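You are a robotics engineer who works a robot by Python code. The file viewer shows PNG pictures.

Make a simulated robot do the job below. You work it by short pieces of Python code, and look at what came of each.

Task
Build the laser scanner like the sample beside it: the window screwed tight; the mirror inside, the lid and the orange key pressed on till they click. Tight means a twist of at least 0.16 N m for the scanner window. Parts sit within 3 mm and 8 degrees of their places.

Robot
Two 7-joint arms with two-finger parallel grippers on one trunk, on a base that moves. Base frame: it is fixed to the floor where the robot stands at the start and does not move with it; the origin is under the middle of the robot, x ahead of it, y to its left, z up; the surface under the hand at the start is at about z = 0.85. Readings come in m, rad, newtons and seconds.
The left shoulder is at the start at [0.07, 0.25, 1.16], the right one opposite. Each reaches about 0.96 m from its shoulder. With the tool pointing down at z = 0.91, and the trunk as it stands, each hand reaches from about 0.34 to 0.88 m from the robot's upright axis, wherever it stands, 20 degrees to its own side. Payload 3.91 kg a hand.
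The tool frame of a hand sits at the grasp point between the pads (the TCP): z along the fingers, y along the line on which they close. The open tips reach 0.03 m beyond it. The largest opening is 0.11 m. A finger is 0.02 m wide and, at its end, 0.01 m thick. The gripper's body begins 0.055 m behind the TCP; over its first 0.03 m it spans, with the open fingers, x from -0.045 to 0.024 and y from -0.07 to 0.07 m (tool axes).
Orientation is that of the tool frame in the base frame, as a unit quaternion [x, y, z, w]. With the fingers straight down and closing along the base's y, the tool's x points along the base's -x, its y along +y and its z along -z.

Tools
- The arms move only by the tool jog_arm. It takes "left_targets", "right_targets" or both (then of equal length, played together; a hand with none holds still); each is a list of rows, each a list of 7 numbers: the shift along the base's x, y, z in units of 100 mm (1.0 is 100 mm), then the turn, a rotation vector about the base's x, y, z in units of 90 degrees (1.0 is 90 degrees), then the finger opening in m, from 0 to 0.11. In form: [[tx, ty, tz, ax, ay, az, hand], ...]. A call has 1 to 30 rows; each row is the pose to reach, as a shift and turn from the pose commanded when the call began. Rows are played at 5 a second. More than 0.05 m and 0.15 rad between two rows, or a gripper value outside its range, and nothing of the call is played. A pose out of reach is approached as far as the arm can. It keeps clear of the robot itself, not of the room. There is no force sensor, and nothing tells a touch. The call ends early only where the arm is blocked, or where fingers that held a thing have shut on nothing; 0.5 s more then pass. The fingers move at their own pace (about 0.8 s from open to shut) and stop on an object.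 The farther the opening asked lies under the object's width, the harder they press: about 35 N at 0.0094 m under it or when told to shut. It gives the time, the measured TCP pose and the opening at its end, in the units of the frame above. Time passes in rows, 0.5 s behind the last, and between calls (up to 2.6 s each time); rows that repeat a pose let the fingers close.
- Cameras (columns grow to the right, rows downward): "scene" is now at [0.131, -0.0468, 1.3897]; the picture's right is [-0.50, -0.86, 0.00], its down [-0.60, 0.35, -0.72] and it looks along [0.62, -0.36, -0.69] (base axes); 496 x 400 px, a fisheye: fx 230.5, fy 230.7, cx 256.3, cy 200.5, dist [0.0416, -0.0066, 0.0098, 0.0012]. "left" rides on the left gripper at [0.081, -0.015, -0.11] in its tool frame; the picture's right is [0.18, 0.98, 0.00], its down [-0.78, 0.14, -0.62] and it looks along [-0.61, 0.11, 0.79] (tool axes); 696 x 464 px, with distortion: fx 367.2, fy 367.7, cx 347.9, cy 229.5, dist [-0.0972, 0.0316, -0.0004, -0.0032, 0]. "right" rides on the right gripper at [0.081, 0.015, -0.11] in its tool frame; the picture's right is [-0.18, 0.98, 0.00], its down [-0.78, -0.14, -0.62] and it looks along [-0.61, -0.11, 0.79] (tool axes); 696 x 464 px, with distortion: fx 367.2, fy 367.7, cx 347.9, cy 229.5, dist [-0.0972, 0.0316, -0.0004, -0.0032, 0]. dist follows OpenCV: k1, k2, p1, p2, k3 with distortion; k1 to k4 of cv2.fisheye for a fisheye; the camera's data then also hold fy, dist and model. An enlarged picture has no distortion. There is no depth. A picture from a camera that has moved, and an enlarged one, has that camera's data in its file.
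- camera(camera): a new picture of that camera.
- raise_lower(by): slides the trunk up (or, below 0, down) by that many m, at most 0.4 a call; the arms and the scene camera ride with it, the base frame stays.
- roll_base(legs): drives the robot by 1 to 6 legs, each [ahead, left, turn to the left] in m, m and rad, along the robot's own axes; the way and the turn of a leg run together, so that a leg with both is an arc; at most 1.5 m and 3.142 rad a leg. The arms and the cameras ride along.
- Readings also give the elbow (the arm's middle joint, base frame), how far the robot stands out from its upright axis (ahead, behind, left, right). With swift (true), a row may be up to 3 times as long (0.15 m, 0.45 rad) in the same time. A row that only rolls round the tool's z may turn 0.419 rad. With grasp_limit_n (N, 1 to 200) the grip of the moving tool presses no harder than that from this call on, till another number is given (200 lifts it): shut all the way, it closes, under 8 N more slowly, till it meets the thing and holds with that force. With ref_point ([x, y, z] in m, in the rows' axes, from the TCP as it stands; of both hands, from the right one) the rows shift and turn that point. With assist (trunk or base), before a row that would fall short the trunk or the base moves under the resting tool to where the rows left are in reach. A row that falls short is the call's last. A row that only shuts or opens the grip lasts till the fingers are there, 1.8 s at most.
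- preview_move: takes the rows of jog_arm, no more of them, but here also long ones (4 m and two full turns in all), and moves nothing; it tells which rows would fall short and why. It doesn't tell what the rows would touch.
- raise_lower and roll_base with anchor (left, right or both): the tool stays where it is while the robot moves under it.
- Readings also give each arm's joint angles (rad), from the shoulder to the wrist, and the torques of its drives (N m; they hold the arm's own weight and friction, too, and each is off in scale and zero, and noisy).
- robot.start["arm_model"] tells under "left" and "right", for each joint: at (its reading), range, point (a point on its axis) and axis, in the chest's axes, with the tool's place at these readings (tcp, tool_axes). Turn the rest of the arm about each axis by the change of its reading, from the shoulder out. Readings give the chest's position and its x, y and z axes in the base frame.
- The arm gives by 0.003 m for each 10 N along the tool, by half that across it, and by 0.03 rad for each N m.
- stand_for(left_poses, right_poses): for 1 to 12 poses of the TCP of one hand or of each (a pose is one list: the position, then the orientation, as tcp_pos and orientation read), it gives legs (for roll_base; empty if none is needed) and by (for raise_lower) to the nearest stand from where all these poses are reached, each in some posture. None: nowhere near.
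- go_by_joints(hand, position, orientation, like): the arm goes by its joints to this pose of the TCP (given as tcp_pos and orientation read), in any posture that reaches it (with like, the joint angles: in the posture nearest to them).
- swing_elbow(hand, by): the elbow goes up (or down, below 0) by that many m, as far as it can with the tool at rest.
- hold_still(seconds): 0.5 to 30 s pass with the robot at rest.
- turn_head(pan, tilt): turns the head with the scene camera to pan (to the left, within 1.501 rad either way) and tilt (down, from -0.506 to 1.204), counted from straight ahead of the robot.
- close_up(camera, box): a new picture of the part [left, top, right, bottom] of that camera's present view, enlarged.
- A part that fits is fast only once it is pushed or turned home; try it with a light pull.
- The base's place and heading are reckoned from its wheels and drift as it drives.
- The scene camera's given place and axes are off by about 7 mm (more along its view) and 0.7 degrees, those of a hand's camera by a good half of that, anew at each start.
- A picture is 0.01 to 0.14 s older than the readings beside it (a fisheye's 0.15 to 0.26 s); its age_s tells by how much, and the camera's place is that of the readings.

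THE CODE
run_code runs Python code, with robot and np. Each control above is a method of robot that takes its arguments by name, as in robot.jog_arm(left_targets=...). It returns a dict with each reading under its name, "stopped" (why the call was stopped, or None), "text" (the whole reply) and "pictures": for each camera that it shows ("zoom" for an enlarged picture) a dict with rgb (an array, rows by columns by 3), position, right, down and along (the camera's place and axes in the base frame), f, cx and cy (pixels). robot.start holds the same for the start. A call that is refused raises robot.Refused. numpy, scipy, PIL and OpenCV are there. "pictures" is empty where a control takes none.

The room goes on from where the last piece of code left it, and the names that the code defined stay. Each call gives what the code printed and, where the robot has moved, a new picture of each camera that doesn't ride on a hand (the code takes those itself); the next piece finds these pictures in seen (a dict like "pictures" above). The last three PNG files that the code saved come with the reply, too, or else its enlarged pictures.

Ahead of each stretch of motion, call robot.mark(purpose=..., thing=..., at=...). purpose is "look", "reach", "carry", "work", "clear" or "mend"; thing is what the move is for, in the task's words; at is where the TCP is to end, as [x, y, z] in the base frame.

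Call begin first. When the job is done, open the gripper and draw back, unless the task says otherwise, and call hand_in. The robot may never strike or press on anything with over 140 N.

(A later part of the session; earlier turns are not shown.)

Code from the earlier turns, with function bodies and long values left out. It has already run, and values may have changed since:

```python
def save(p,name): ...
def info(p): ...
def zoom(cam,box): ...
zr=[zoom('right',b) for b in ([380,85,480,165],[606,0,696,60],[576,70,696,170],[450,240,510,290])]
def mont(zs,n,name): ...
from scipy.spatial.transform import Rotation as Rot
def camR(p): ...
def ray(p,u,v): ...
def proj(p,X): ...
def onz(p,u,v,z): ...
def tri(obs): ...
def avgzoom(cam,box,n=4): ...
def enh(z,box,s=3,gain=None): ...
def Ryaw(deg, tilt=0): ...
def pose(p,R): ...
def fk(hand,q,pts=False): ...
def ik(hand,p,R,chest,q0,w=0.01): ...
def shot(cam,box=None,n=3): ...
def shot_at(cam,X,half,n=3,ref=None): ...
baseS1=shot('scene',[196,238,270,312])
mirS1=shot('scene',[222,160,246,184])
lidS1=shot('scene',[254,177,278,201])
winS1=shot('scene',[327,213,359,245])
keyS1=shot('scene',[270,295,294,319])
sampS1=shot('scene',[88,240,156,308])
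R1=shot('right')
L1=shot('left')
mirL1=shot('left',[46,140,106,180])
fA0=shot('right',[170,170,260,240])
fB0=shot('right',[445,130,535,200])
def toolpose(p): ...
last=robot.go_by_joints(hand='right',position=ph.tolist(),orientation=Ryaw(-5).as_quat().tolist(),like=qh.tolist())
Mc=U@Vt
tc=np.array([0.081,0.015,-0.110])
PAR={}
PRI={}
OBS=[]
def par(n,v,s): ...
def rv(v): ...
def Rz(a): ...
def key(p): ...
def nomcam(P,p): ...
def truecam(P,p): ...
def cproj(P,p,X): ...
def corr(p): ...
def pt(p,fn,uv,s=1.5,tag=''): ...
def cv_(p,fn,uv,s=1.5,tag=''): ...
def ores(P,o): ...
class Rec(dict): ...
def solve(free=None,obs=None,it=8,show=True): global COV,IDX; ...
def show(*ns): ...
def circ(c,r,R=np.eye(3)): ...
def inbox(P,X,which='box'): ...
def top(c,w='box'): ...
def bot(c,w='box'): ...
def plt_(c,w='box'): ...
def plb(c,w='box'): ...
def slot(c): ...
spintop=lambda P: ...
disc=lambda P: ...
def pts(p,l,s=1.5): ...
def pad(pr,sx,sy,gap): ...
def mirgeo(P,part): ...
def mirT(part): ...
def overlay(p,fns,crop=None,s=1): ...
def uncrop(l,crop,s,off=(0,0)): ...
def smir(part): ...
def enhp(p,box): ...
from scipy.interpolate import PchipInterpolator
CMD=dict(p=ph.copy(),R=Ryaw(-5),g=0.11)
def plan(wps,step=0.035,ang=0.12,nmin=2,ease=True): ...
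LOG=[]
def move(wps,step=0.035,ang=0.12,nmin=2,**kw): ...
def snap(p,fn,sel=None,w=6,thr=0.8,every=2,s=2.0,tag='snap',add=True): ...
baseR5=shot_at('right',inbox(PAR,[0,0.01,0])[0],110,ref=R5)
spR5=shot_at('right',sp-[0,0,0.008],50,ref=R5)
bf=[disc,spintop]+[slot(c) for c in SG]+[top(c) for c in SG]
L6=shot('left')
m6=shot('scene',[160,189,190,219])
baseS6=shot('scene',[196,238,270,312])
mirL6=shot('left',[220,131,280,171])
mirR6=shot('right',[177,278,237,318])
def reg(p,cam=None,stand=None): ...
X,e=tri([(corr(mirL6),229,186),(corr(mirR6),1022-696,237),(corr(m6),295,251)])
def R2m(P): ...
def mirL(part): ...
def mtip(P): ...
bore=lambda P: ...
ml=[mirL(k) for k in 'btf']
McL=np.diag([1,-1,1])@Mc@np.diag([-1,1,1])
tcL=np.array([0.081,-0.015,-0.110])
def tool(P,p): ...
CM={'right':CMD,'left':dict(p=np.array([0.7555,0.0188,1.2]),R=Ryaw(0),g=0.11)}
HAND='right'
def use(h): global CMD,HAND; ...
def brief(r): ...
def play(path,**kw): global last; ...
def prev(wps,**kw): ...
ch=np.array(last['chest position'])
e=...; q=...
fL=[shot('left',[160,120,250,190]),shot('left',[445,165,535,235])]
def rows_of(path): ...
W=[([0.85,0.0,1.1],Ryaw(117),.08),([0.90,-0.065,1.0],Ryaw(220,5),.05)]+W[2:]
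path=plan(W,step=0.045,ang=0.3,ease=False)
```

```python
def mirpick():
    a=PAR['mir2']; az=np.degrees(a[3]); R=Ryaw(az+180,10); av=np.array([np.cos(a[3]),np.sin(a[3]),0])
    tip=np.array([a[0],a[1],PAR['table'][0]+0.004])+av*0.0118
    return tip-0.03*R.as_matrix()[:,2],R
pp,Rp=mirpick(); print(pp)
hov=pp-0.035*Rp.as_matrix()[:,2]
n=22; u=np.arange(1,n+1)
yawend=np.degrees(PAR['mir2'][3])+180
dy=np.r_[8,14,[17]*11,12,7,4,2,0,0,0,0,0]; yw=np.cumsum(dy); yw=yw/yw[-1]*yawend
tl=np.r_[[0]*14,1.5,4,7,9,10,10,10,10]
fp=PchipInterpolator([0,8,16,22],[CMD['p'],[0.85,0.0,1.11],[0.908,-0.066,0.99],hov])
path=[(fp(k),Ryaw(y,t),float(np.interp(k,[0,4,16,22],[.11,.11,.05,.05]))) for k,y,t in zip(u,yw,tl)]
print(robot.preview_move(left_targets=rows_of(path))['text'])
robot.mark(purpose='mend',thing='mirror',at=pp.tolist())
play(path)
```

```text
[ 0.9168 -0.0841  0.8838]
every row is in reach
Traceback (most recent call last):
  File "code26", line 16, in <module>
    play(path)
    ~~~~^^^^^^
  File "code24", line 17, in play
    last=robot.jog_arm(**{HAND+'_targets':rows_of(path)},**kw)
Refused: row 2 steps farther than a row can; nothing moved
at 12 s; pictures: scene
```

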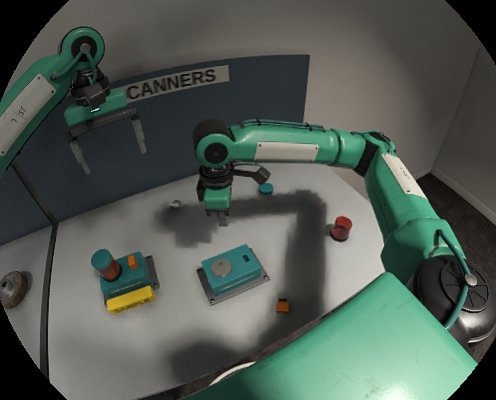

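```python
L7=reg(shot('left')); print(tool(PAR,L7))
mirL7=shot_at('left',PAR['mir2'][:3]+R2m(PAR)[:,2]*0.018,60,ref=L7)
mont([overlay(mirL7,ml),mirL7,L7],2,'a.png')
```

```text
(array([0.7544, 0.0226, 1.1983]), array([[-1.    , -0.0002, -0.0002],
       [-0.0002,  1.    ,  0.0018],
       [ 0.0002,  0.0018, -1.    ]]))
at 12 s; pictures: a.png
```

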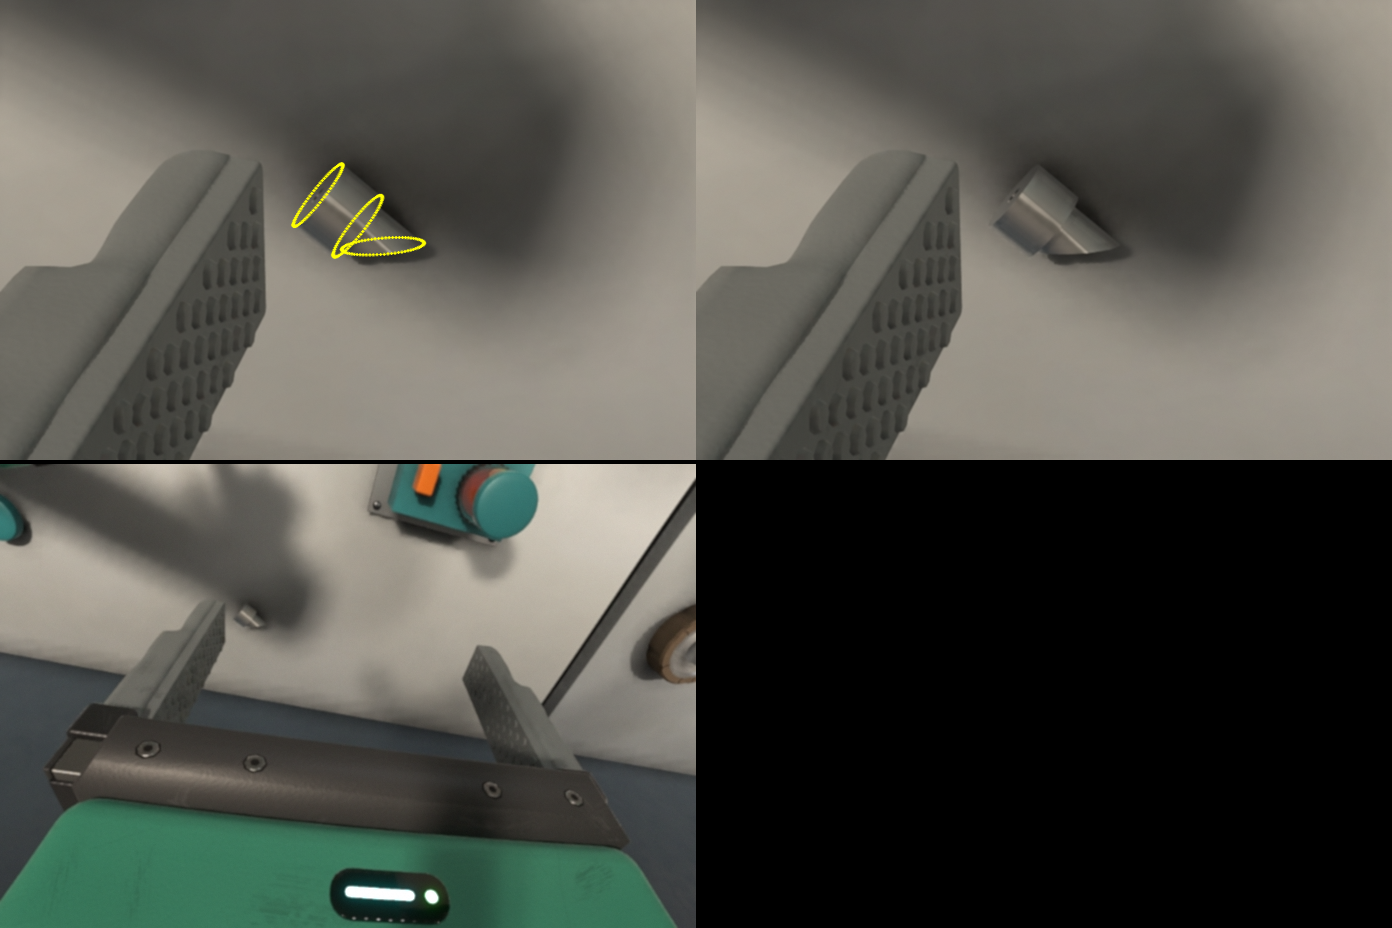

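```python
u=np.arange(1,31); dy=np.r_[5,[8.3]*26,7,4,2]; yw=np.cumsum(dy); yw=yw/yw[-1]*yawend; tl=np.interp(u,[0,18,30],[0,0,10])
fp=PchipInterpolator([0,12,23,30],[CMD['p'],[0.85,0.0,1.11],[0.905,-0.062,0.995],hov+[0,0,0.003]])
path=[(fp(k),Ryaw(y,t),float(np.interp(k,[0,8,24,30],[.11,.11,.05,.05]))) for k,y,t in zip(u,yw,tl)]
robot.mark(purpose='mend',thing='mirror',at=pp.tolist())
play(path)
```

```text
stopped None | t 19.5 | tcp [0.9186, -0.0767, 0.9204] cmd [ 0.9204 -0.0791  0.9213] | rot err [-0.0011  0.0001 -0.0004] | gap 0.0497
  q [1.58, -0.134, -1.831, 0.592, -1.176, 1.417, 1.627] tau [31.35, 1.53, 3.66, -3.96, 0.15, -0.13, -0.03] elbow [0.6414, 0.176, 1.1582] chest [0.1823, -0.0014, 1.1601]
at 20 s; pictures: scene
```

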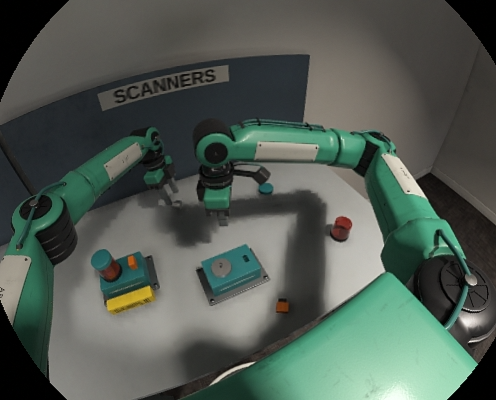

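```python
L7=reg(shot('left')); print(tool(PAR,L7))
mirL7=shot_at('left',PAR['mir2'][:3]+R2m(PAR)[:,2]*0.018,60,ref=L7)
mont([overlay(mirL7,ml),mirL7,L7],2,'a.png')
```

```text
(array([ 0.9182, -0.0749,  0.9209]), array([[ 0.5803,  0.8081, -0.1013],
       [ 0.7962, -0.5891, -0.138 ],
       [-0.1711, -0.0005, -0.9852]]))
at 20 s; pictures: a.png
```

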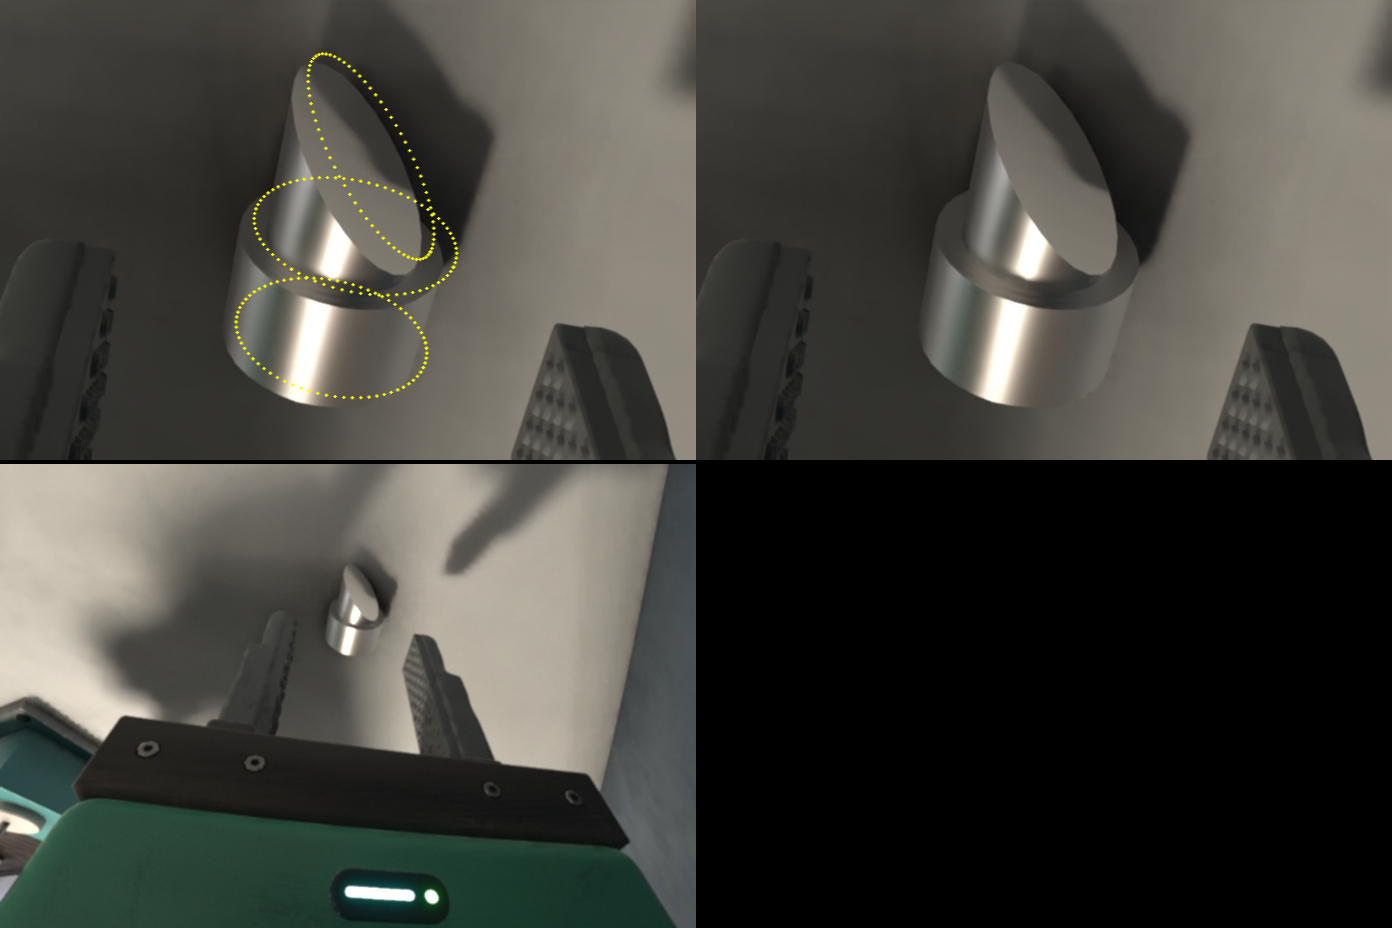

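```python
o=np.array([696,0])
cv_(mirL7,mirL('f'),np.array([(1007,62),(988,100),(1000,160),(1030,220),(1065,260),(1097,275),(1117,240),(1106,180),(1075,120),(1040,78)])-o,2,'f7')
cv_(mirL7,mirL('t'),np.array([(935,228),(950,265),(995,297),(1055,310),(1110,299),(1139,262),(1128,230),(950,199)])-o,2,'t7')
cv_(mirL7,mirL('b'),np.array([(920,335),(940,373),(985,400),(1030,407),(1075,399)])-o,2,'b7')
solve(); del OBS[-3:]
print(len(snap(mirL7,mirL('f'),w=4)),len(snap(mirL7,mirL('t'),lambda u,v:v>235 or u<265,w=4)),len(snap(mirL7,mirL('b'),lambda u,v:v>340+0.15*(u-230),w=4)))
solve(); show('left','table','mir2','mirdim'); print(np.degrees(PAR['mir2'][3:])); print(tool(PAR,L7)[0],PAR[L7['key']])
mont([overlay(mirL7,ml),overlay(mirL6,ml)],2,'a.png')
```

```text
res (586, 362) n_left_0.4964_0.0085_1.3089 3.4
  res bore n_scene_0.3102_-0.0455_1.3902 1.7
34 22 16
  res (586, 362) n_left_0.4964_0.0085_1.3089 3.4
  res bore n_scene_0.3102_-0.0455_1.3902 1.7
left [-0.0016  0.0011 -0.002  -0.0012  0.0004 -0.0014] +- [0.0004 0.0005 0.0007 0.0023 0.0023 0.0015]
table [0.8508] +- [0.0011]
mir2 [ 0.9055 -0.0976  0.8626  0.9361  0.0241 -1.9843] +- [0.0008 0.0007 0.0011 0.004  0.0053 0.0118]
mirdim [0.014  0.0171 0.0105 0.0285 0.9891] +- [0.0001 0.0001 0.0001 0.0001 0.0091]
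[  53.6362    1.3835 -113.6912]
[ 0.9189 -0.0751  0.921 ] [ 0.0007 -0.0001  0.0001 -0.0008  0.0003 -0.    ]
at 20 s; pictures: a.png
```

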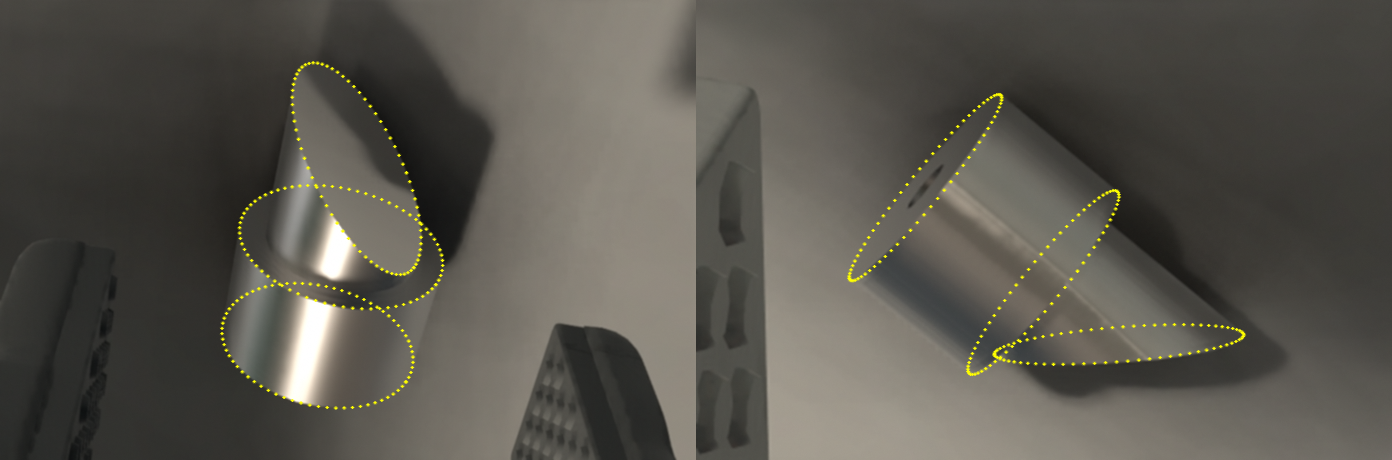

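```python
def sync(p):
    """tie the commanded position to the fitted tool position of picture p"""
    t,_=tool(PAR,p); print('sync',t-CMD['p']); CMD['p']=t.copy()
sync(L7); pp,Rp=mirpick(); pp[2]-=0.0005; print(pp)
move([(pp,Rp,0.04)],step=0.016)
play([(pp,Rp,0.0)],grasp_limit_n=20)
```

```text
sync [-0.0015  0.004  -0.0003]
[ 0.9156 -0.0839  0.8838]
stopped None | t 20.6 | tcp [0.9168, -0.0851, 0.8836] cmd [ 0.9156 -0.0839  0.8838] | rot err [ 0.0011 -0.0058 -0.0031] | gap 0.0396
  q [1.522, -0.166, -1.845, 0.546, -1.196, 1.375, 1.602] tau [29.84, -0.08, 3.61, -2.53, 0.18, -0.17, -0.05] elbow [0.6399, 0.1664, 1.1331] chest [0.1824, -0.0016, 1.1601]
stopped None | t 22.0 | tcp [0.9157, -0.0852, 0.8827] cmd [ 0.9156 -0.0839  0.8838] | rot err [ 0.0045  0.0004 -0.0055] | gap 0.0253
  q [1.52, -0.176, -1.845, 0.529, -1.194, 1.388, 1.595] tau [29.52, 0.98, 2.72, -3.1, 0.16, -0.01, -0.17] elbow [0.6376, 0.1592, 1.1322] chest [0.1823, -0.0015, 1.1601]
at 22 s; pictures: scene
```

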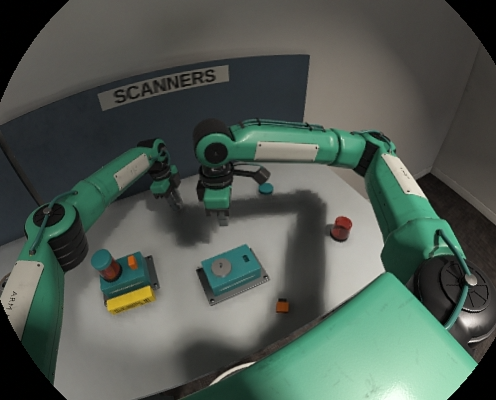

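```python
L8=reg(shot('left')); t8,Rt8=tool(PAR,L8); print(t8)
mirL8=shot_at('left',PAR['mir2'][:3]+R2m(PAR)[:,2]*0.018,75,ref=L8)
# held pose: position in tool + small rotation on a reference
RH0=Rt8.T@R2m(PAR); par('mirH',np.r_[Rt8.T@(PAR['mir2'][:3]-t8),0,0,0],[.002,.002,.002,.04,.04,.06]); PRI['mirH'][0][1]=0; PRI['mirH'][1][1]=0.0005; print(PAR['mirH'])
def held(name,R0,p,geo):
    def f(P):
        t,R=tool(P,p); h=P[name]; return (np.atleast_2d(geo(P))@(rv(h[3:])@R0).T+h[:3])@R.T+t
    return f
mh=lambda p,k,n='mirH': held(n,RH0,p,lambda P:mirgeo(P,k))
mont([overlay(mirL8,[mh(L8,k) for k in 'btf']),mirL8],2,'a.png')
```

```text
[ 0.9152 -0.0841  0.8833]
[-0.0129  0.0004  0.0231  0.      0.      0.    ]
at 22 s; pictures: a.png
```

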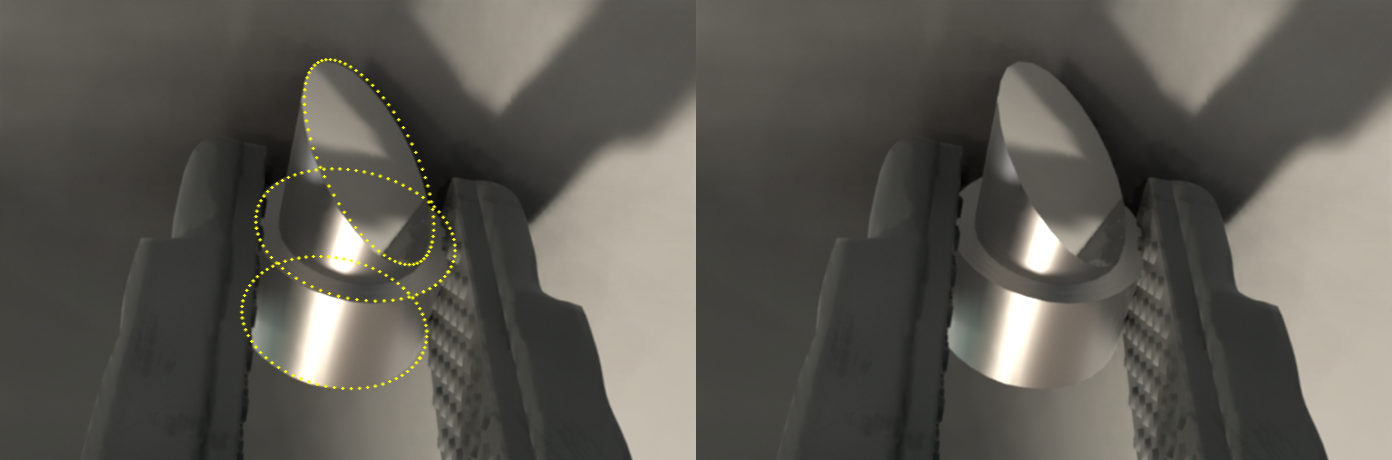

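```python
def snapmir(p,ref,n):
    return len(snap(p,mh(ref,'f',n),w=5)),len(snap(p,mh(ref,'t',n),lambda u,v:(v>250 and 275<u<435) or (268<u<288),w=5)),len(snap(p,mh(ref,'b',n),lambda u,v:v>350 and 260<u<415,w=5))
print(snapmir(mirL8,L8,'mirH')); solve(show=False); show('mirH')
def place_pose(name,R0,pos,Rw):
    h=PAR[name]; Rt=Rw@(rv(h[3:])@R0).T; return np.array(pos)-Rt@h[:3],Rot.from_matrix(Rt)
sp=spintop(PAR)[0]; RwM=Rz(np.pi+PAR['box'][3])
ph_,Rh_=place_pose('mirH',RH0,sp+[0,0,0.025],RwM); print(sp,ph_,Rh_.as_matrix())
W=[(pp+[-0.008,0.006,0.045],Rp,0),([0.85,-0.04,1.0],Ryaw(212,-4),0),([0.74,-0.01,1.03],Ryaw(170,-28),0),([0.615,-0.025,1.02],Ryaw(128,-60),0),(ph_,Rh_,0)]
path=plan(W,step=0.03,ang=0.117); print(len(path)); q=np.array(last['left_joint angles'])
for p,R,g in path[::3]+path[-1:]:
    q,e,ea=ik('left',p,R,ch,q); Pp=fk('left',q,True)[2]+ch; print(p.round(3),q.round(2),round(e,4),round(ea,3),'elbow',Pp[3].round(2),'wrist',Pp[5].round(2))
print(robot.preview_move(left_targets=rows_of(path+[(ph_-[0,0,0.05],Rh_,0)]))['text'])
```

```text
(32, 13, 11)
mirH [-0.013  -0.0001  0.0234  0.0294  0.0175  0.0029] +- [0.0005 0.0002 0.0008 0.0147 0.0099 0.0067]
[ 0.5913 -0.1134  0.9302] [ 0.5844 -0.0936  0.9718] [[ 0.0556 -0.9446  0.3234]
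 [-0.1536 -0.3282 -0.9321]
 [ 0.9866  0.0021 -0.1633]]
25
[ 0.913 -0.082  0.903] [ 1.54 -0.17 -1.84  0.55 -1.18  1.4   1.61] 0.0 0.0 elbow [0.64 0.17 1.14] wrist [ 0.93 -0.06  1.09]
[ 0.891 -0.066  0.961] [ 1.67 -0.05 -1.85  0.84 -1.22  1.42  1.65] 0.0 0.0 elbow [0.65 0.21 1.19] wrist [ 0.9  -0.05  1.15]
[ 0.842 -0.037  1.004] [ 1.81  0.09 -1.87  1.25 -1.35  1.39  1.62] 0.0 0.0 elbow [0.64 0.27 1.25] wrist [ 0.82 -0.04  1.19]
[ 0.791 -0.018  1.023] [ 1.91  0.23 -1.89  1.63 -1.55  1.27  1.56] 0.0 0.0 elbow [0.62 0.32 1.29] wrist [ 0.73 -0.02  1.2 ]
[ 0.735 -0.01   1.03 ] [ 1.97  0.33 -1.9   1.96 -1.81  1.17  1.51] 0.0 0.0 elbow [0.61 0.36 1.3 ] wrist [0.64 0.01 1.2 ]
[ 0.673 -0.014  1.028] [ 1.91  0.46 -1.89  2.25 -2.24  1.05  1.56] 0.0 0.0 elbow [0.6  0.41 1.28] wrist [0.56 0.06 1.16]
[ 0.622 -0.023  1.022] [ 1.77  0.55 -1.9   2.42 -2.67  0.94  1.51] 0.0 0.0 elbow [0.59 0.45 1.22] wrist [0.52 0.1  1.12]
[ 0.597 -0.05   1.002] [ 1.12  0.63 -1.46  2.41 -2.84  0.81  0.99] 0.0 0.0 elbow [0.55 0.47 1.02] wrist [0.51 0.11 1.07]
[ 0.584 -0.094  0.972] [ 0.77  0.54 -1.3   2.28 -2.84  0.54  0.62] 0.0 0.0 elbow [0.5  0.44 0.91] wrist [0.52 0.08 1.  ]
[ 0.584 -0.094  0.972] [ 0.77  0.54 -1.3   2.28 -2.84  0.54  0.62] 0.0 0.0 elbow [0.5  0.44 0.91] wrist [0.52 0.08 1.  ]
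every row is in reach
at 22 s; pictures: scene
```

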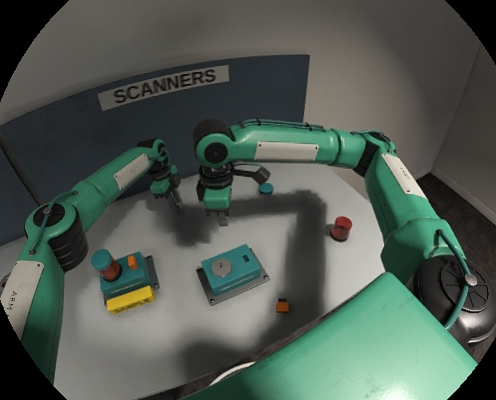

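```python
par('win',[0.545,-0.477],.02); par('windim',[0.026,0.05,0.022,0.029,0.009],.006)  # r,h,r_in,r_ring,h_ring
def wingeo(P,k):
    r,h,ri,rr,hr=P['windim']
    return {'o':lambda:circ([0,0,h],r),'i':lambda:circ([0,0,h],ri),'g':lambda:circ([0,0,hr],r),'b':lambda:circ([0,0,0],rr),'k':lambda:circ([0,0,hr],rr)}[k]()
winT=lambda k:(lambda P: wingeo(P,k)+[P['win'][0],P['win'][1],P['table'][0]])
cv_(zr[0],winT('o'),[(218,298),(235,235),(285,188),(350,170),(415,192),(454,262),(435,330),(385,376),(320,394),(255,371)],1.5,'wo')
cv_(zr[0],winT('i'),[(236,295),(258,232),(300,198),(348,187),(402,205),(436,266),(410,335),(325,378),(265,357)],1.5,'wi')
cv_(zr[0],winT('g'),[(186,205),(205,150),(250,108),(310,91),(350,96)],1.5,'wg')
cv_(zr[0],winT('b'),[(172,198),(186,141),(225,95),(280,70),(335,72),(385,98)],3,'wb')
o=np.array([0,496])
cv_(winS1,winT('o'),np.array([(178,678),(195,647),(235,635),(290,648),(325,677),(336,710),(320,740),(280,751),(225,739),(188,708)])-o,1.5,'Swo')
cv_(winS1,winT('g'),np.array([(144,765),(160,797),(195,822),(240,832),(280,823)])-o,1.5,'Swg')
cv_(winS1,winT('b'),np.array([(135,795),(165,835),(205,855),(245,858),(285,845)])-o,3,'Swb')
S8=shot('scene'); winS8=shot('scene',[327,213,359,245])
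solve(); print(len(snap(winS8,winT('o'),w=7,s=1.5))); solve(); show('win','windim','table')
wf=[winT(k) for k in 'oigb']
mont([overlay(zr[0],wf),overlay(winS8,wf)],2,'a.png')
q=np.array(last['left_joint angles'])
pl=np.array([0.86,-0.05,1.0]); Rl=Ryaw(215,-5)
q1,e,ea=ik('left',pl,Rl,ch,q); print(q1,e)
ph2=ph_+[0,0,0.04]
q2,e,ea=ik('left',ph2,Rh_,ch,np.array([1.5,0.6,-1.9,2.3,-0.56,-0.7,-1.2])); print(q2,e)
q3,e,ea=ik('left',ph_-[0,0,0.045],Rh_,ch,q2); print(q3,e,fk('left',q3,True)[2][3]+ch)
for s in np.linspace(0,1,11):
    T,RT,Pp,_=fk('left',q1+(q2-q1)*s,True); print((T+ch).round(3),RT[:,2].round(2),RT[:,0].round(2),(Pp[3]+ch).round(2),(Pp[5]+ch).round(2))
```

```text
res (586, 362) n_left_0.4964_0.0085_1.3089 3.5
  res bore n_scene_0.3102_-0.0455_1.3902 1.6
  res wg n_right_0.3524_-0.5425_1.3250 2.7
  res Swg n_scene_0.3060_-0.0469_1.3900 2.9
32
  res (586, 362) n_left_0.4964_0.0085_1.3089 3.5
  res bore n_scene_0.3102_-0.0455_1.3902 1.6
  res wg n_right_0.3524_-0.5425_1.3250 2.7
  res Swg n_scene_0.3060_-0.0469_1.3900 2.9
win [ 0.5443 -0.4764] +- [0.001  0.0009]
windim [0.026  0.0563 0.0219 0.0292 0.0084] +- [0.0001 0.0008 0.0001 0.0004 0.0009]
table [0.8508] +- [0.001]
[ 1.7927  0.0287 -1.8796  1.1217 -1.3219  1.4139  1.6548] 4.082153254442072e-06
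[ 1.6     0.4848 -2.001   2.3311 -0.4219 -0.6453 -1.2607] 7.407414868066591e-07
[ 1.3802  0.4849 -2.04    2.2204 -0.658  -0.6202 -1.247 ] 1.5255193777363795e-06 [0.6042 0.4226 1.0829]
[ 0.86 -0.05  1.  ] [ 0.07  0.05 -1.  ] [0.82 0.57 0.09] [0.64 0.24 1.24] [ 0.85 -0.06  1.19]
[ 0.83  -0.081  0.975] [ 0.03 -0.15 -0.99] [ 0.96  0.27 -0.01] [0.64 0.26 1.24] [ 0.82 -0.05  1.16]
[ 0.795 -0.109  0.959] [-0.02 -0.34 -0.94] [ 1.   -0.04 -0.01] [0.64 0.28 1.23] [ 0.8  -0.04  1.14]
[ 0.757 -0.131  0.953] [-0.07 -0.52 -0.85] [ 0.96 -0.28  0.09] [0.64 0.3  1.22] [ 0.77 -0.03  1.12]
[ 0.72  -0.147  0.955] [-0.1  -0.67 -0.74] [ 0.87 -0.42  0.26] [0.64 0.32 1.21] [ 0.74 -0.02  1.09]
[ 0.686 -0.157  0.963] [-0.11 -0.79 -0.6 ] [ 0.76 -0.46  0.46] [0.64 0.34 1.2 ] [ 0.71 -0.01  1.08]
[ 0.657 -0.159  0.975] [-0.08 -0.88 -0.47] [ 0.64 -0.4   0.65] [0.64 0.35 1.19] [0.67 0.01 1.06]
[ 0.633 -0.153  0.988] [-0.02 -0.94 -0.34] [ 0.51 -0.3   0.8 ] [0.63 0.37 1.19] [0.64 0.03 1.05]
[ 0.613 -0.14   0.999] [ 0.08 -0.97 -0.24] [ 0.37 -0.2   0.91] [0.63 0.39 1.18] [0.6  0.04 1.05]
[ 0.598 -0.12   1.008] [ 0.19 -0.96 -0.18] [ 0.21 -0.14  0.97] [0.62 0.41 1.17] [0.56 0.06 1.04]
[ 0.584 -0.094  1.012] [ 0.32 -0.93 -0.16] [ 0.06 -0.15  0.99] [0.61 0.42 1.16] [0.52 0.08 1.04]
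at 22 s; pictures: a.png
```

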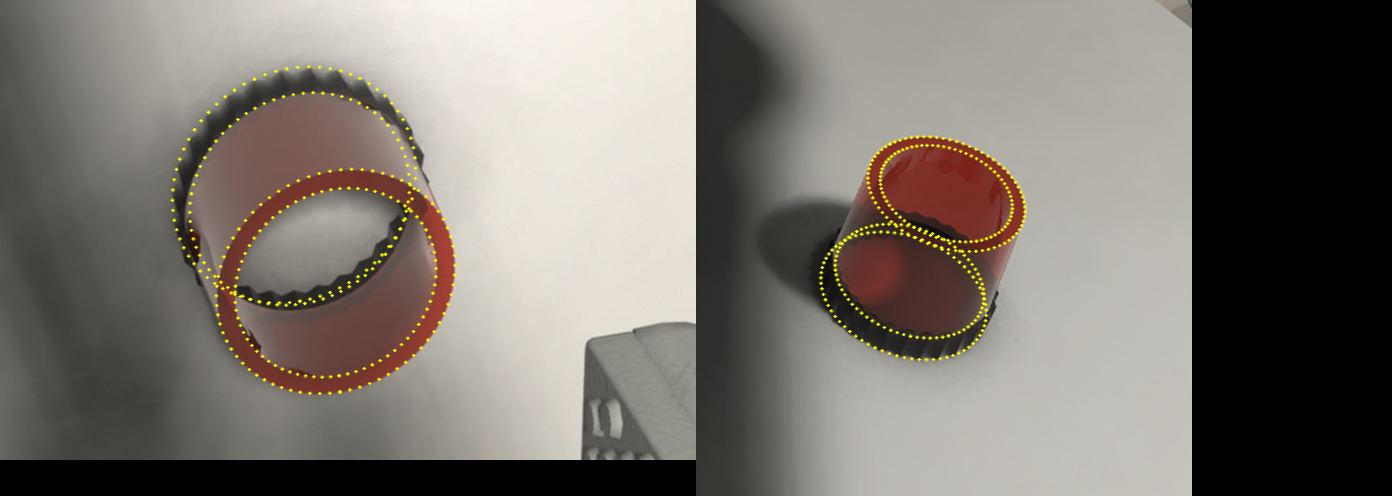

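```python
def play2(pl_,pr_,**kw):
    global last
    use('left'); rl=rows_of(pl_); use('right'); rr=rows_of(pr_)
    print(robot.preview_move(left_targets=rl,right_targets=rr)['text'])
    if kw.pop('dry',False): return
    last=robot.jog_arm(left_targets=rl,right_targets=rr,**kw)
    for h,pa in (('left',pl_),('right',pr_)):
        use(h); CMD['p'],CMD['R'],CMD['g']=np.array(pa[-1][0],float),pa[-1][1],pa[-1][2]; brief(last)
        if last['stopped']: CMD['p']=np.array(last[h+'_tcp_pos']); CMD['R']=Rot.from_quat(last[h+'_orientation'])
use('right'); wv=PAR['win']
pr_=plan([([0.60,-0.33,1.01],Ryaw(125),0.06),([wv[0],wv[1],0.965],Ryaw(185),0.08)],step=0.04,ang=0.14)
use('left'); pl=np.array([0.86,-0.05,1.05])
pl_=plan([(pp+[-0.006,0.005,0.05],Rp,0),(pl,Rl,0)],nmin=len(pr_)); print(len(pr_),len(pl_))
play2(pl_,pr_,dry=True)
```

```text
16 16
every row is in reach
at 22 s; pictures: scene
```

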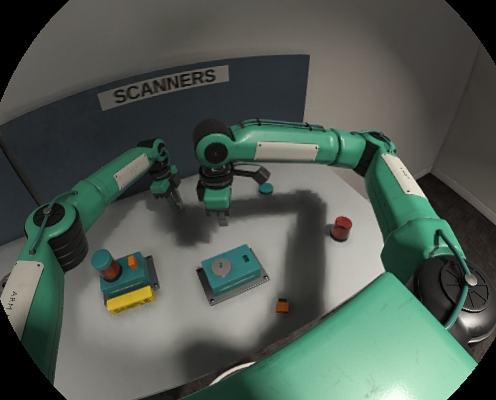

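```python
robot.mark(purpose='carry',thing='mirror',at=(ph_-[0,0,0.038]).tolist())
play2(pl_,pr_)
L9=reg(shot('left')); t9,Rt9=tool(PAR,L9)
def shot_tool(ref,xt,half,n=3):
    t,R=tool(PAR,ref); return shot_at(ref['cam'],t+R@np.array(xt),half,n,ref)
xm=Rt8.T@(PAR['mir2'][:3]+R2m(PAR)[:,2]*0.018-t8)
mirL9=shot_tool(L9,xm,75)
mont([overlay(mirL9,[mh(L9,k) for k in 'btf']),shot('right')],2,'a.png')
```

```text
every row is in reach
Traceback (most recent call last):
  File "code36", line 3, in <module>
    play2(pl_,pr_)
    ~~~~~^^^^^^^^^
  File "code35", line 7, in play2
    last=robot.jog_arm(left_targets=rl,right_targets=rr,**kw)
Refused: row 6 steps farther than a row can; nothing moved
at 22 s; pictures: scene
```

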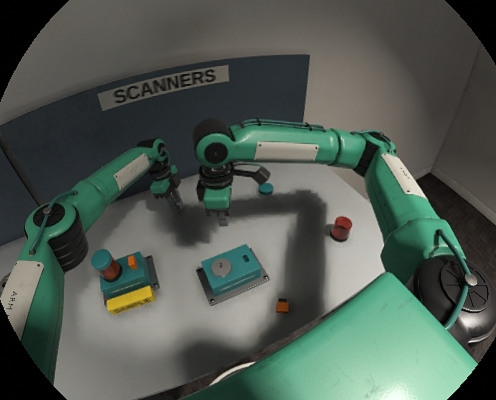

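```python
_plan=plan
def plan(wps,step=0.035,ang=0.12,nmin=2,ease=True):
    while True:
        path=_plan(wps,step,ang,nmin,ease); Rs=[CMD['R']]+[x[1] for x in path]
        if max((b*a.inv()).magnitude() for a,b in zip(Rs,Rs[1:]))<0.147: return path
        nmin=len(path)+1
use('right')
pr_=plan([([0.60,-0.33,1.01],Ryaw(125),0.06),([wv[0],wv[1],0.965],Ryaw(185),0.08)],step=0.04,ang=0.14)
use('left')
pl_=plan([(pp+[-0.006,0.005,0.05],Rp,0),(pl,Rl,0)],nmin=len(pr_)); print(len(pr_),len(pl_))
play2(pl_,pr_)
L9=reg(shot('left')); t9,Rt9=tool(PAR,L9)
def shot_tool(ref,xt,half,n=3):
    t,R=tool(PAR,ref); return shot_at(ref['cam'],t+R@np.array(xt),half,n,ref)
xm=Rt8.T@(PAR['mir2'][:3]+R2m(PAR)[:,2]*0.018-t8)
mirL9=shot_tool(L9,xm,75)
mont([overlay(mirL9,[mh(L9,k) for k in 'btf']),shot('right')],2,'a.png')
```

```text
18 18
every row is in reach
stopped None | t 26.2 | tcp [0.8597, -0.0502, 1.0498] cmd [ 0.86 -0.05  1.05] | rot err [ 0.0058  0.001  -0.0007] | gap 0.0253
  q [1.878, 0.037, -1.871, 1.119, -1.258, 1.464, 1.635] tau [28.53, 3.55, 6.88, -4.52, -0.07, -0.05, -0.08] elbow [0.6335, 0.2446, 1.2738] chest [0.182, -0.0012, 1.1601]
stopped None | t 26.2 | tcp [0.5443, -0.4754, 0.9645] cmd [ 0.5443 -0.4764  0.965 ] | rot err [0.0058 0.0043 0.0048] | gap 0.08
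  q [1.206, 1.705, -1.244, 2.25, 1.59, -1.513, -2.684] tau [8.01, 7.53, 8.05, 1.73, -0.17, -0.22, 0.21] elbow [0.218, -0.6485, 1.179] chest [0.182, -0.0012, 1.1601]
at 26 s; pictures: scene, a.png
```

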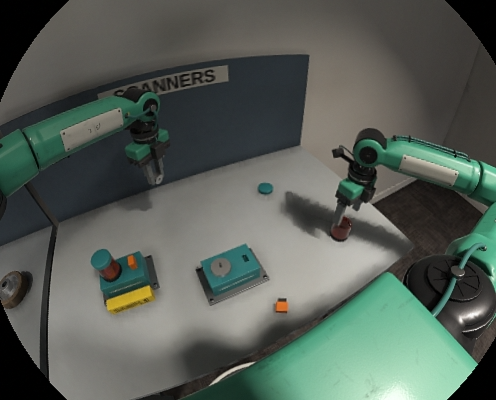

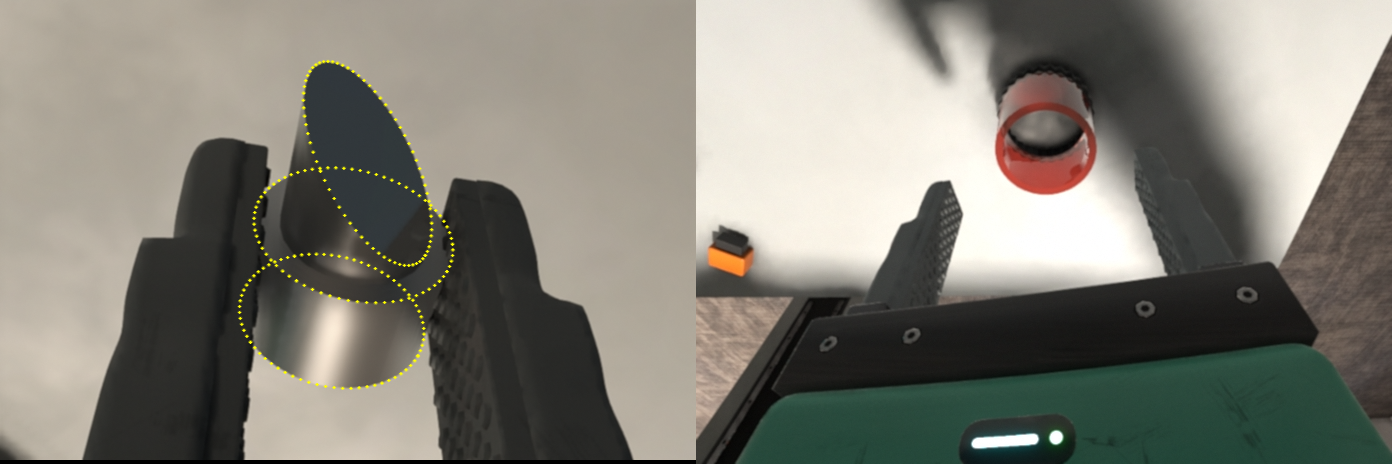

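```python
use('left')
q1=np.array(last['left_joint angles'])
print(min((fk('left',q1+(q2-q1)*s)[0]+ch)[2] for s in np.linspace(0,1,21)))
last=robot.go_by_joints(hand='left',position=ph2.tolist(),orientation=Rh_.as_quat().tolist(),like=q2.tolist())
CMD.update(p=ph2.copy(),R=Rh_); brief(last)
```

```text
0.9810559536494879
Traceback (most recent call last):
  File "code38", line 5, in <module>
    last=robot.go_by_joints(hand='left',position=ph2.tolist(),orientation=Rh_.as_quat().tolist(),like=q2.tolist())
Refused: it found no way there; nothing moved
at 26 s; pictures: scene
```

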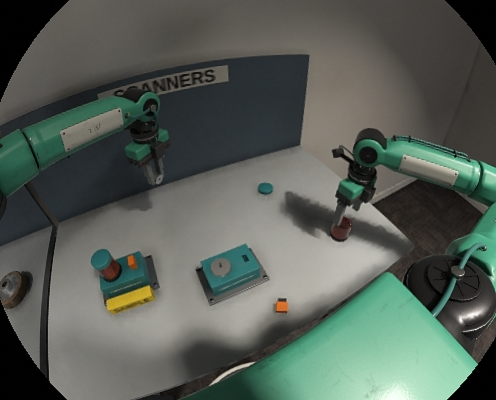

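```python
for dz in (0.065,0.09,0.13):
    ph2=ph_+[0,0,dz]; q2,e,ea=ik('left',ph2,Rh_,ch,q2)
    try:
        last=robot.go_by_joints(hand='left',position=ph2.tolist(),orientation=Rh_.as_quat().tolist(),like=q2.tolist())
        CMD.update(p=ph2.copy(),R=Rh_); brief(last); break
    except robot.Refused as ex: print(dz,q2,ex)
```

```text
0.065 [ 1.6687  0.4857 -1.9846  2.3535 -0.3549 -0.6435 -1.2529] it found no way there; nothing moved
0.09 [ 1.7385  0.4879 -1.9663  2.3708 -0.2882 -0.6363 -1.2419] it found no way there; nothing moved
stopped None | t 31.6 | tcp [0.5838, -0.0934, 1.1018] cmd [ 0.5844 -0.0936  1.1018] | rot err [-0.0044  0.001  -0.0002] | gap 0.0253
  q [1.847, 0.51, -1.927, 2.398, -0.18, -0.613, -1.232] tau [19.95, 0.12, 7.37, -1.03, -0.47, -0.47, -0.04] elbow [0.5928, 0.428, 1.2504] chest [0.1817, -0.0005, 1.1597]
at 32 s; pictures: scene
```

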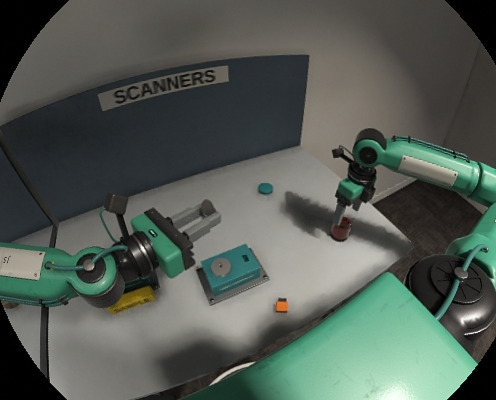

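```python
L10=reg(shot('left')); S10=shot('scene'); t10,Rt10=tool(PAR,L10)
mirS10=shot_at('scene',t10+Rt10@xm,20,ref=S10); baseS10=shot('scene',[196,238,270,312]); mirL10=shot_tool(L10,xm,75)
ims=[overlay(mirS10,[mh(L10,k) for k in 'btf']),overlay(mirL10,[mh(L10,k) for k in 'btf'])]
prev([(ph_,Rh_,0),(ph_-[0,0,0.05],Rh_,0)])
move([(ph_,Rh_,0)],step=0.025)
mont(ims,2,'a.png')
```

```text
6 every row is in reach
stopped None | t 33.1 | tcp [0.583, -0.0947, 0.9717] cmd [ 0.5844 -0.0936  0.9718] | rot err [-0.0032 -0.0001  0.0024] | gap 0.0253
  q [1.47, 0.503, -2.002, 2.293, -0.524, -0.63, -1.295] tau [21.29, 0.16, 6.33, 2.52, -0.47, -0.54, 0.02] elbow [0.6046, 0.4263, 1.1177] chest [0.1818, -0.0005, 1.1597]
at 33 s; pictures: scene, a.png
```

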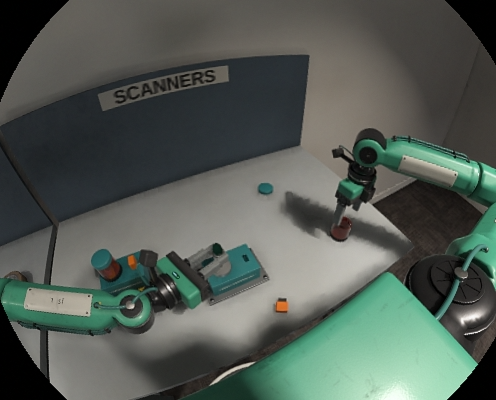

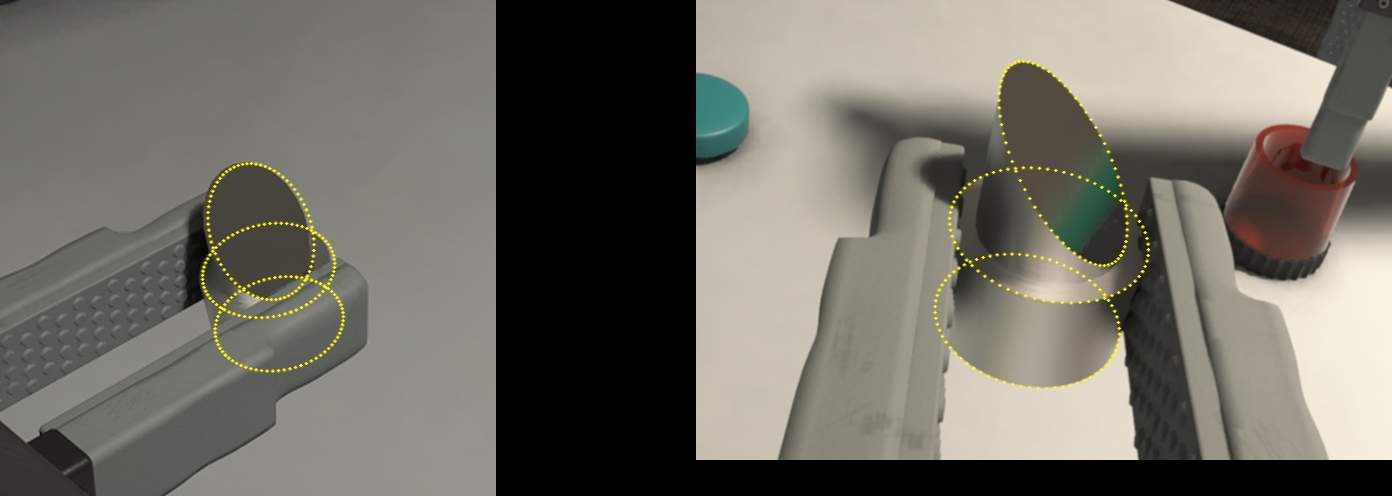

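```python
L11=reg(shot('left')); S11=shot('scene'); t11,Rt11=tool(PAR,L11); print(t11)
mirS11=shot_at('scene',sp+[0,0,0.02],24,ref=S11); baseS11=shot('scene',[196,238,270,312]); mirL11=shot_tool(L11,xm,75); spL11=shot_at('left',sp-[0,0,0.01],70,ref=L11)
mont([overlay(mirS11,[mh(L11,k) for k in 'btf']+bf),overlay(spL11,[mh(L11,k) for k in 'btf']+bf),overlay(baseS11,bf),L11],2,'b.png')
```

```text
[ 0.5826 -0.0934  0.9703]
at 33 s; pictures: b.png
```

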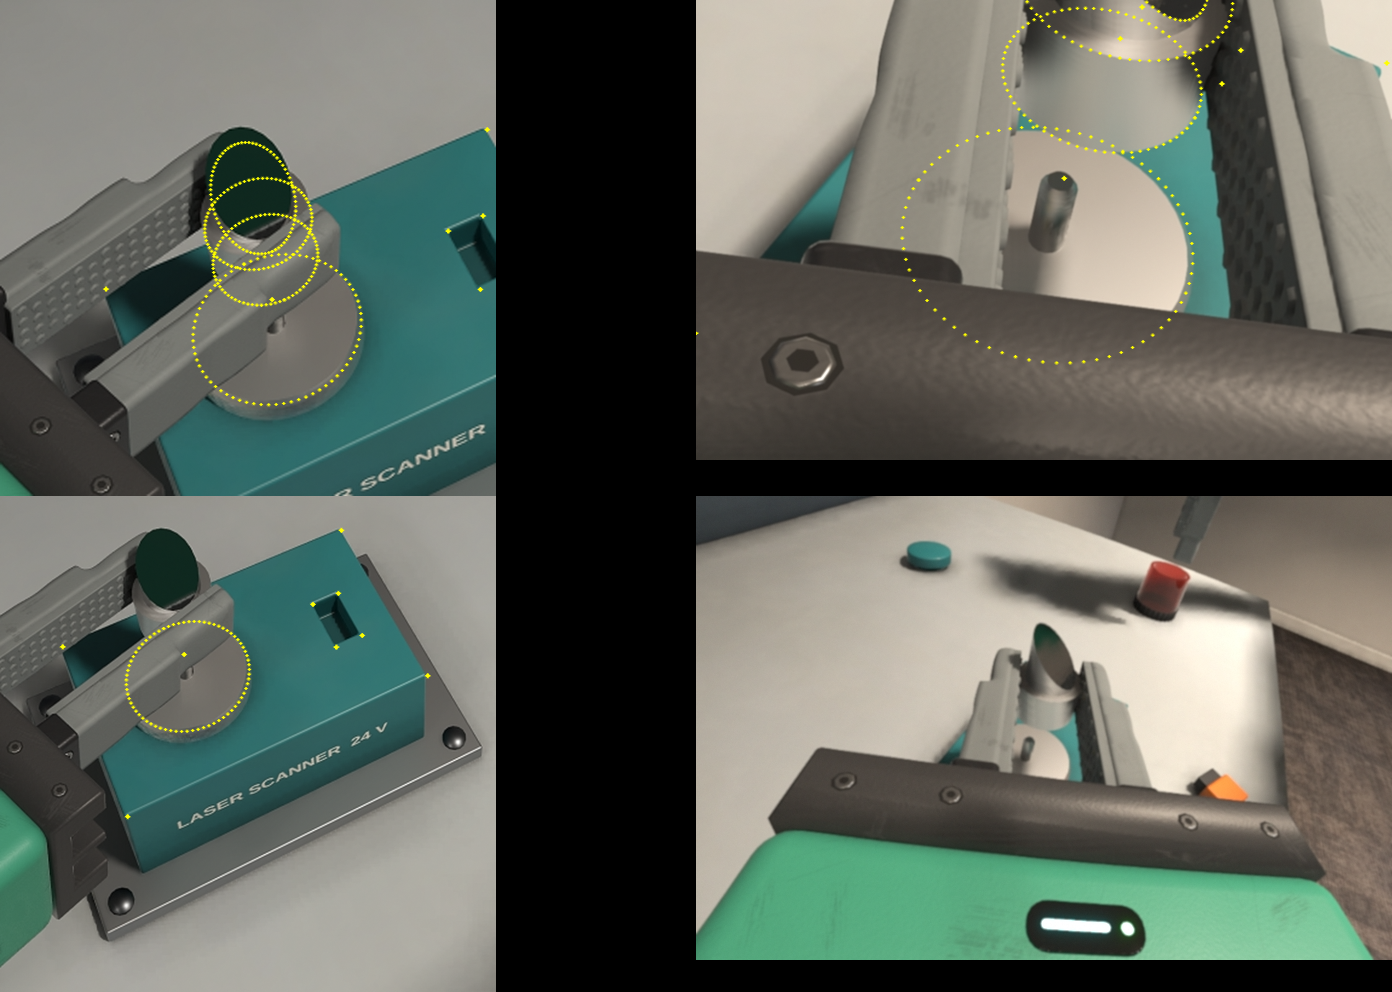

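```python
def seg(fa,fb,n=21): return lambda P: np.linspace(np.ravel(fa(P)),np.ravel(fb(P)),n)
o=np.array([0,496])
pts(baseS11,[(top('FR'),(341,34)),(top('FL'),(62,152)),(top('NL'),(126,320)),(top('NR'),(424,179)),(bot('NL'),(142,377)),(bot('NR'),(424,240)),(plt_('NL'),(106,438)),(plt_('NR'),(481,251))],1.2)
pts(mirS11,[(top('FR'),(488,128)),(top('FL'),(106,290)),(slot('FL'),(448,228)),(slot('FR'),(483,215)),(slot('NL'),(479,288))],1.2)
cv_(mirS11,mh(L11,'f'),[(240,127),(265,138),(286,168),(292,200),(280,230),(258,238),(230,225),(210,190),(208,158),(220,134)],1.0,'f11')
pts(spL11,[(spintop,(1060-696,181))],1.5)
cv_(spL11,disc,np.array([(1030,130),(1070,134),(1150,173),(1178,212),(1189,260),(1180,302)])-[696,0],1.5,'d11')
solve(show=False); del OBS[-3]; del OBS[-1]
print(len(snap(mirS11,mh(L11,'f'),w=4,s=1.2)),len(snap(spL11,disc,lambda u,v:u>325 and v<300 and not 385<u<440,w=4,every=1,s=1.5)),snapmir(mirL11,L11,'mirH'))
print(len(snap(mirS11,disc,lambda u,v:u>345 and v<340,w=4,every=1,s=1.5)))
print(len(snap(mirS10,mh(L10,'f'),w=6,s=1.2)))
for a,b in (('FL','FR'),('FR','NR'),('NR','NL'),('NL','FL')): snap(baseS10,seg(top(a),top(b)),w=4,s=1.5)
solve(); show('scene','left','right','table','box','spin','mirH',L11['key'],mirS11['key'],L10['key'])
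def rel(P): return held('mirH',RH0,L11,lambda P:[0,0,0])(P)[0]-spintop(P)[0]
def unc(fn):
    f0=np.ravel(fn(PAR)); J=np.zeros((len(f0),COV.shape[0]))
    r=Rec(PAR); r.used=set(); fn(r)
    for n in r.used:
        if n not in IDX: continue
        for j in range(len(PAR[n])):
            PAR[n][j]+=1e-6; J[:,IDX[n][j]]=(np.ravel(fn(PAR))-f0)/1e-6; PAR[n][j]-=1e-6
    return f0,np.sqrt(np.diag(J@COV@J.T))
print(unc(rel)); print('axis',unc(lambda P: tool(P,L11)[1]@rv(P['mirH'][3:])@RH0[:,2]))
mont([overlay(mirS11,[mh(L11,k) for k in 'btf']+bf,[150,100,400,430],2),overlay(spL11,[mh(L11,k) for k in 'btf']+bf)],2,'b.png')
```

```text
34 13 (35, 12, 11)
1
13
  res (586, 362) n_left_0.4964_0.0085_1.3089 3.5
  res bore n_scene_0.3102_-0.0455_1.3902 1.8
  res wg n_right_0.3524_-0.5425_1.3250 2.9
  res Swg n_scene_0.3060_-0.0469_1.3900 3.1
  res (62, 152) n_scene_0.3082_-0.0463_1.3903 2.8
  res (424, 179) n_scene_0.3082_-0.0463_1.3903 2.1
  res (481, 251) n_scene_0.3082_-0.0463_1.3903 2.0
  res (106, 290) n_scene_0.3082_-0.0463_1.3903 3.4
  res (364, 181) n_left_0.5658_0.0019_1.0679 3.7
  res snap n_scene_0.3082_-0.0463_1.3903 2.9
  res snap n_scene_0.3081_-0.0464_1.3903 2.4
scene [-0.0055  0.0036  0.001   0.0143  0.0056  0.0009] +- [0.0012 0.001  0.0014 0.0016 0.0017 0.0017]
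left [-0.0021  0.0003 -0.0025 -0.0061  0.0034 -0.0025] +- [0.0004 0.0004 0.0006 0.0021 0.0022 0.0014]
right [-0.0002 -0.0019 -0.0038 -0.007  -0.0003  0.0008] +- [0.0003 0.0004 0.0007 0.0021 0.0018 0.0013]
table [0.8501] +- [0.0009]
box [ 0.59   -0.1361  0.9068 -0.0555] +- [0.0006 0.0006 0.0008 0.0018]
spin [0.0225 0.023  0.0088 0.0237] +- [0.0001 0.0003 0.0003 0.0001]
mirH [-0.0131 -0.0001  0.0237  0.0273  0.0106  0.0018] +- [0.0004 0.0002 0.0006 0.009  0.0064 0.0048]
n_left_0.5658_0.0019_1.0679 [0.0003 0.0005 0.0029 0.0017 0.0043 0.0003] +- [0.0006 0.0006 0.0006 0.0019 0.0019 0.002 ]
n_scene_0.3082_-0.0463_1.3903 [-0.0011  0.0005 -0.0016 -0.0022 -0.0019  0.0015] +- [0.0008 0.0008 0.0008 0.0014 0.0014 0.0015]
n_left_0.5660_0.0029_1.1994 [-0.0002  0.0002 -0.0009  0.0005  0.0002 -0.0001] +- [0.0008 0.0007 0.0008 0.002  0.002  0.002 ]
(array([-0.0018,  0.0008,  0.0264]), array([0.0002, 0.0003, 0.0004]))
axis (array([ 0.0092, -0.0047,  0.9999]), array([0.0047, 0.0067, 0.0001]))
at 33 s; pictures: b.png
```

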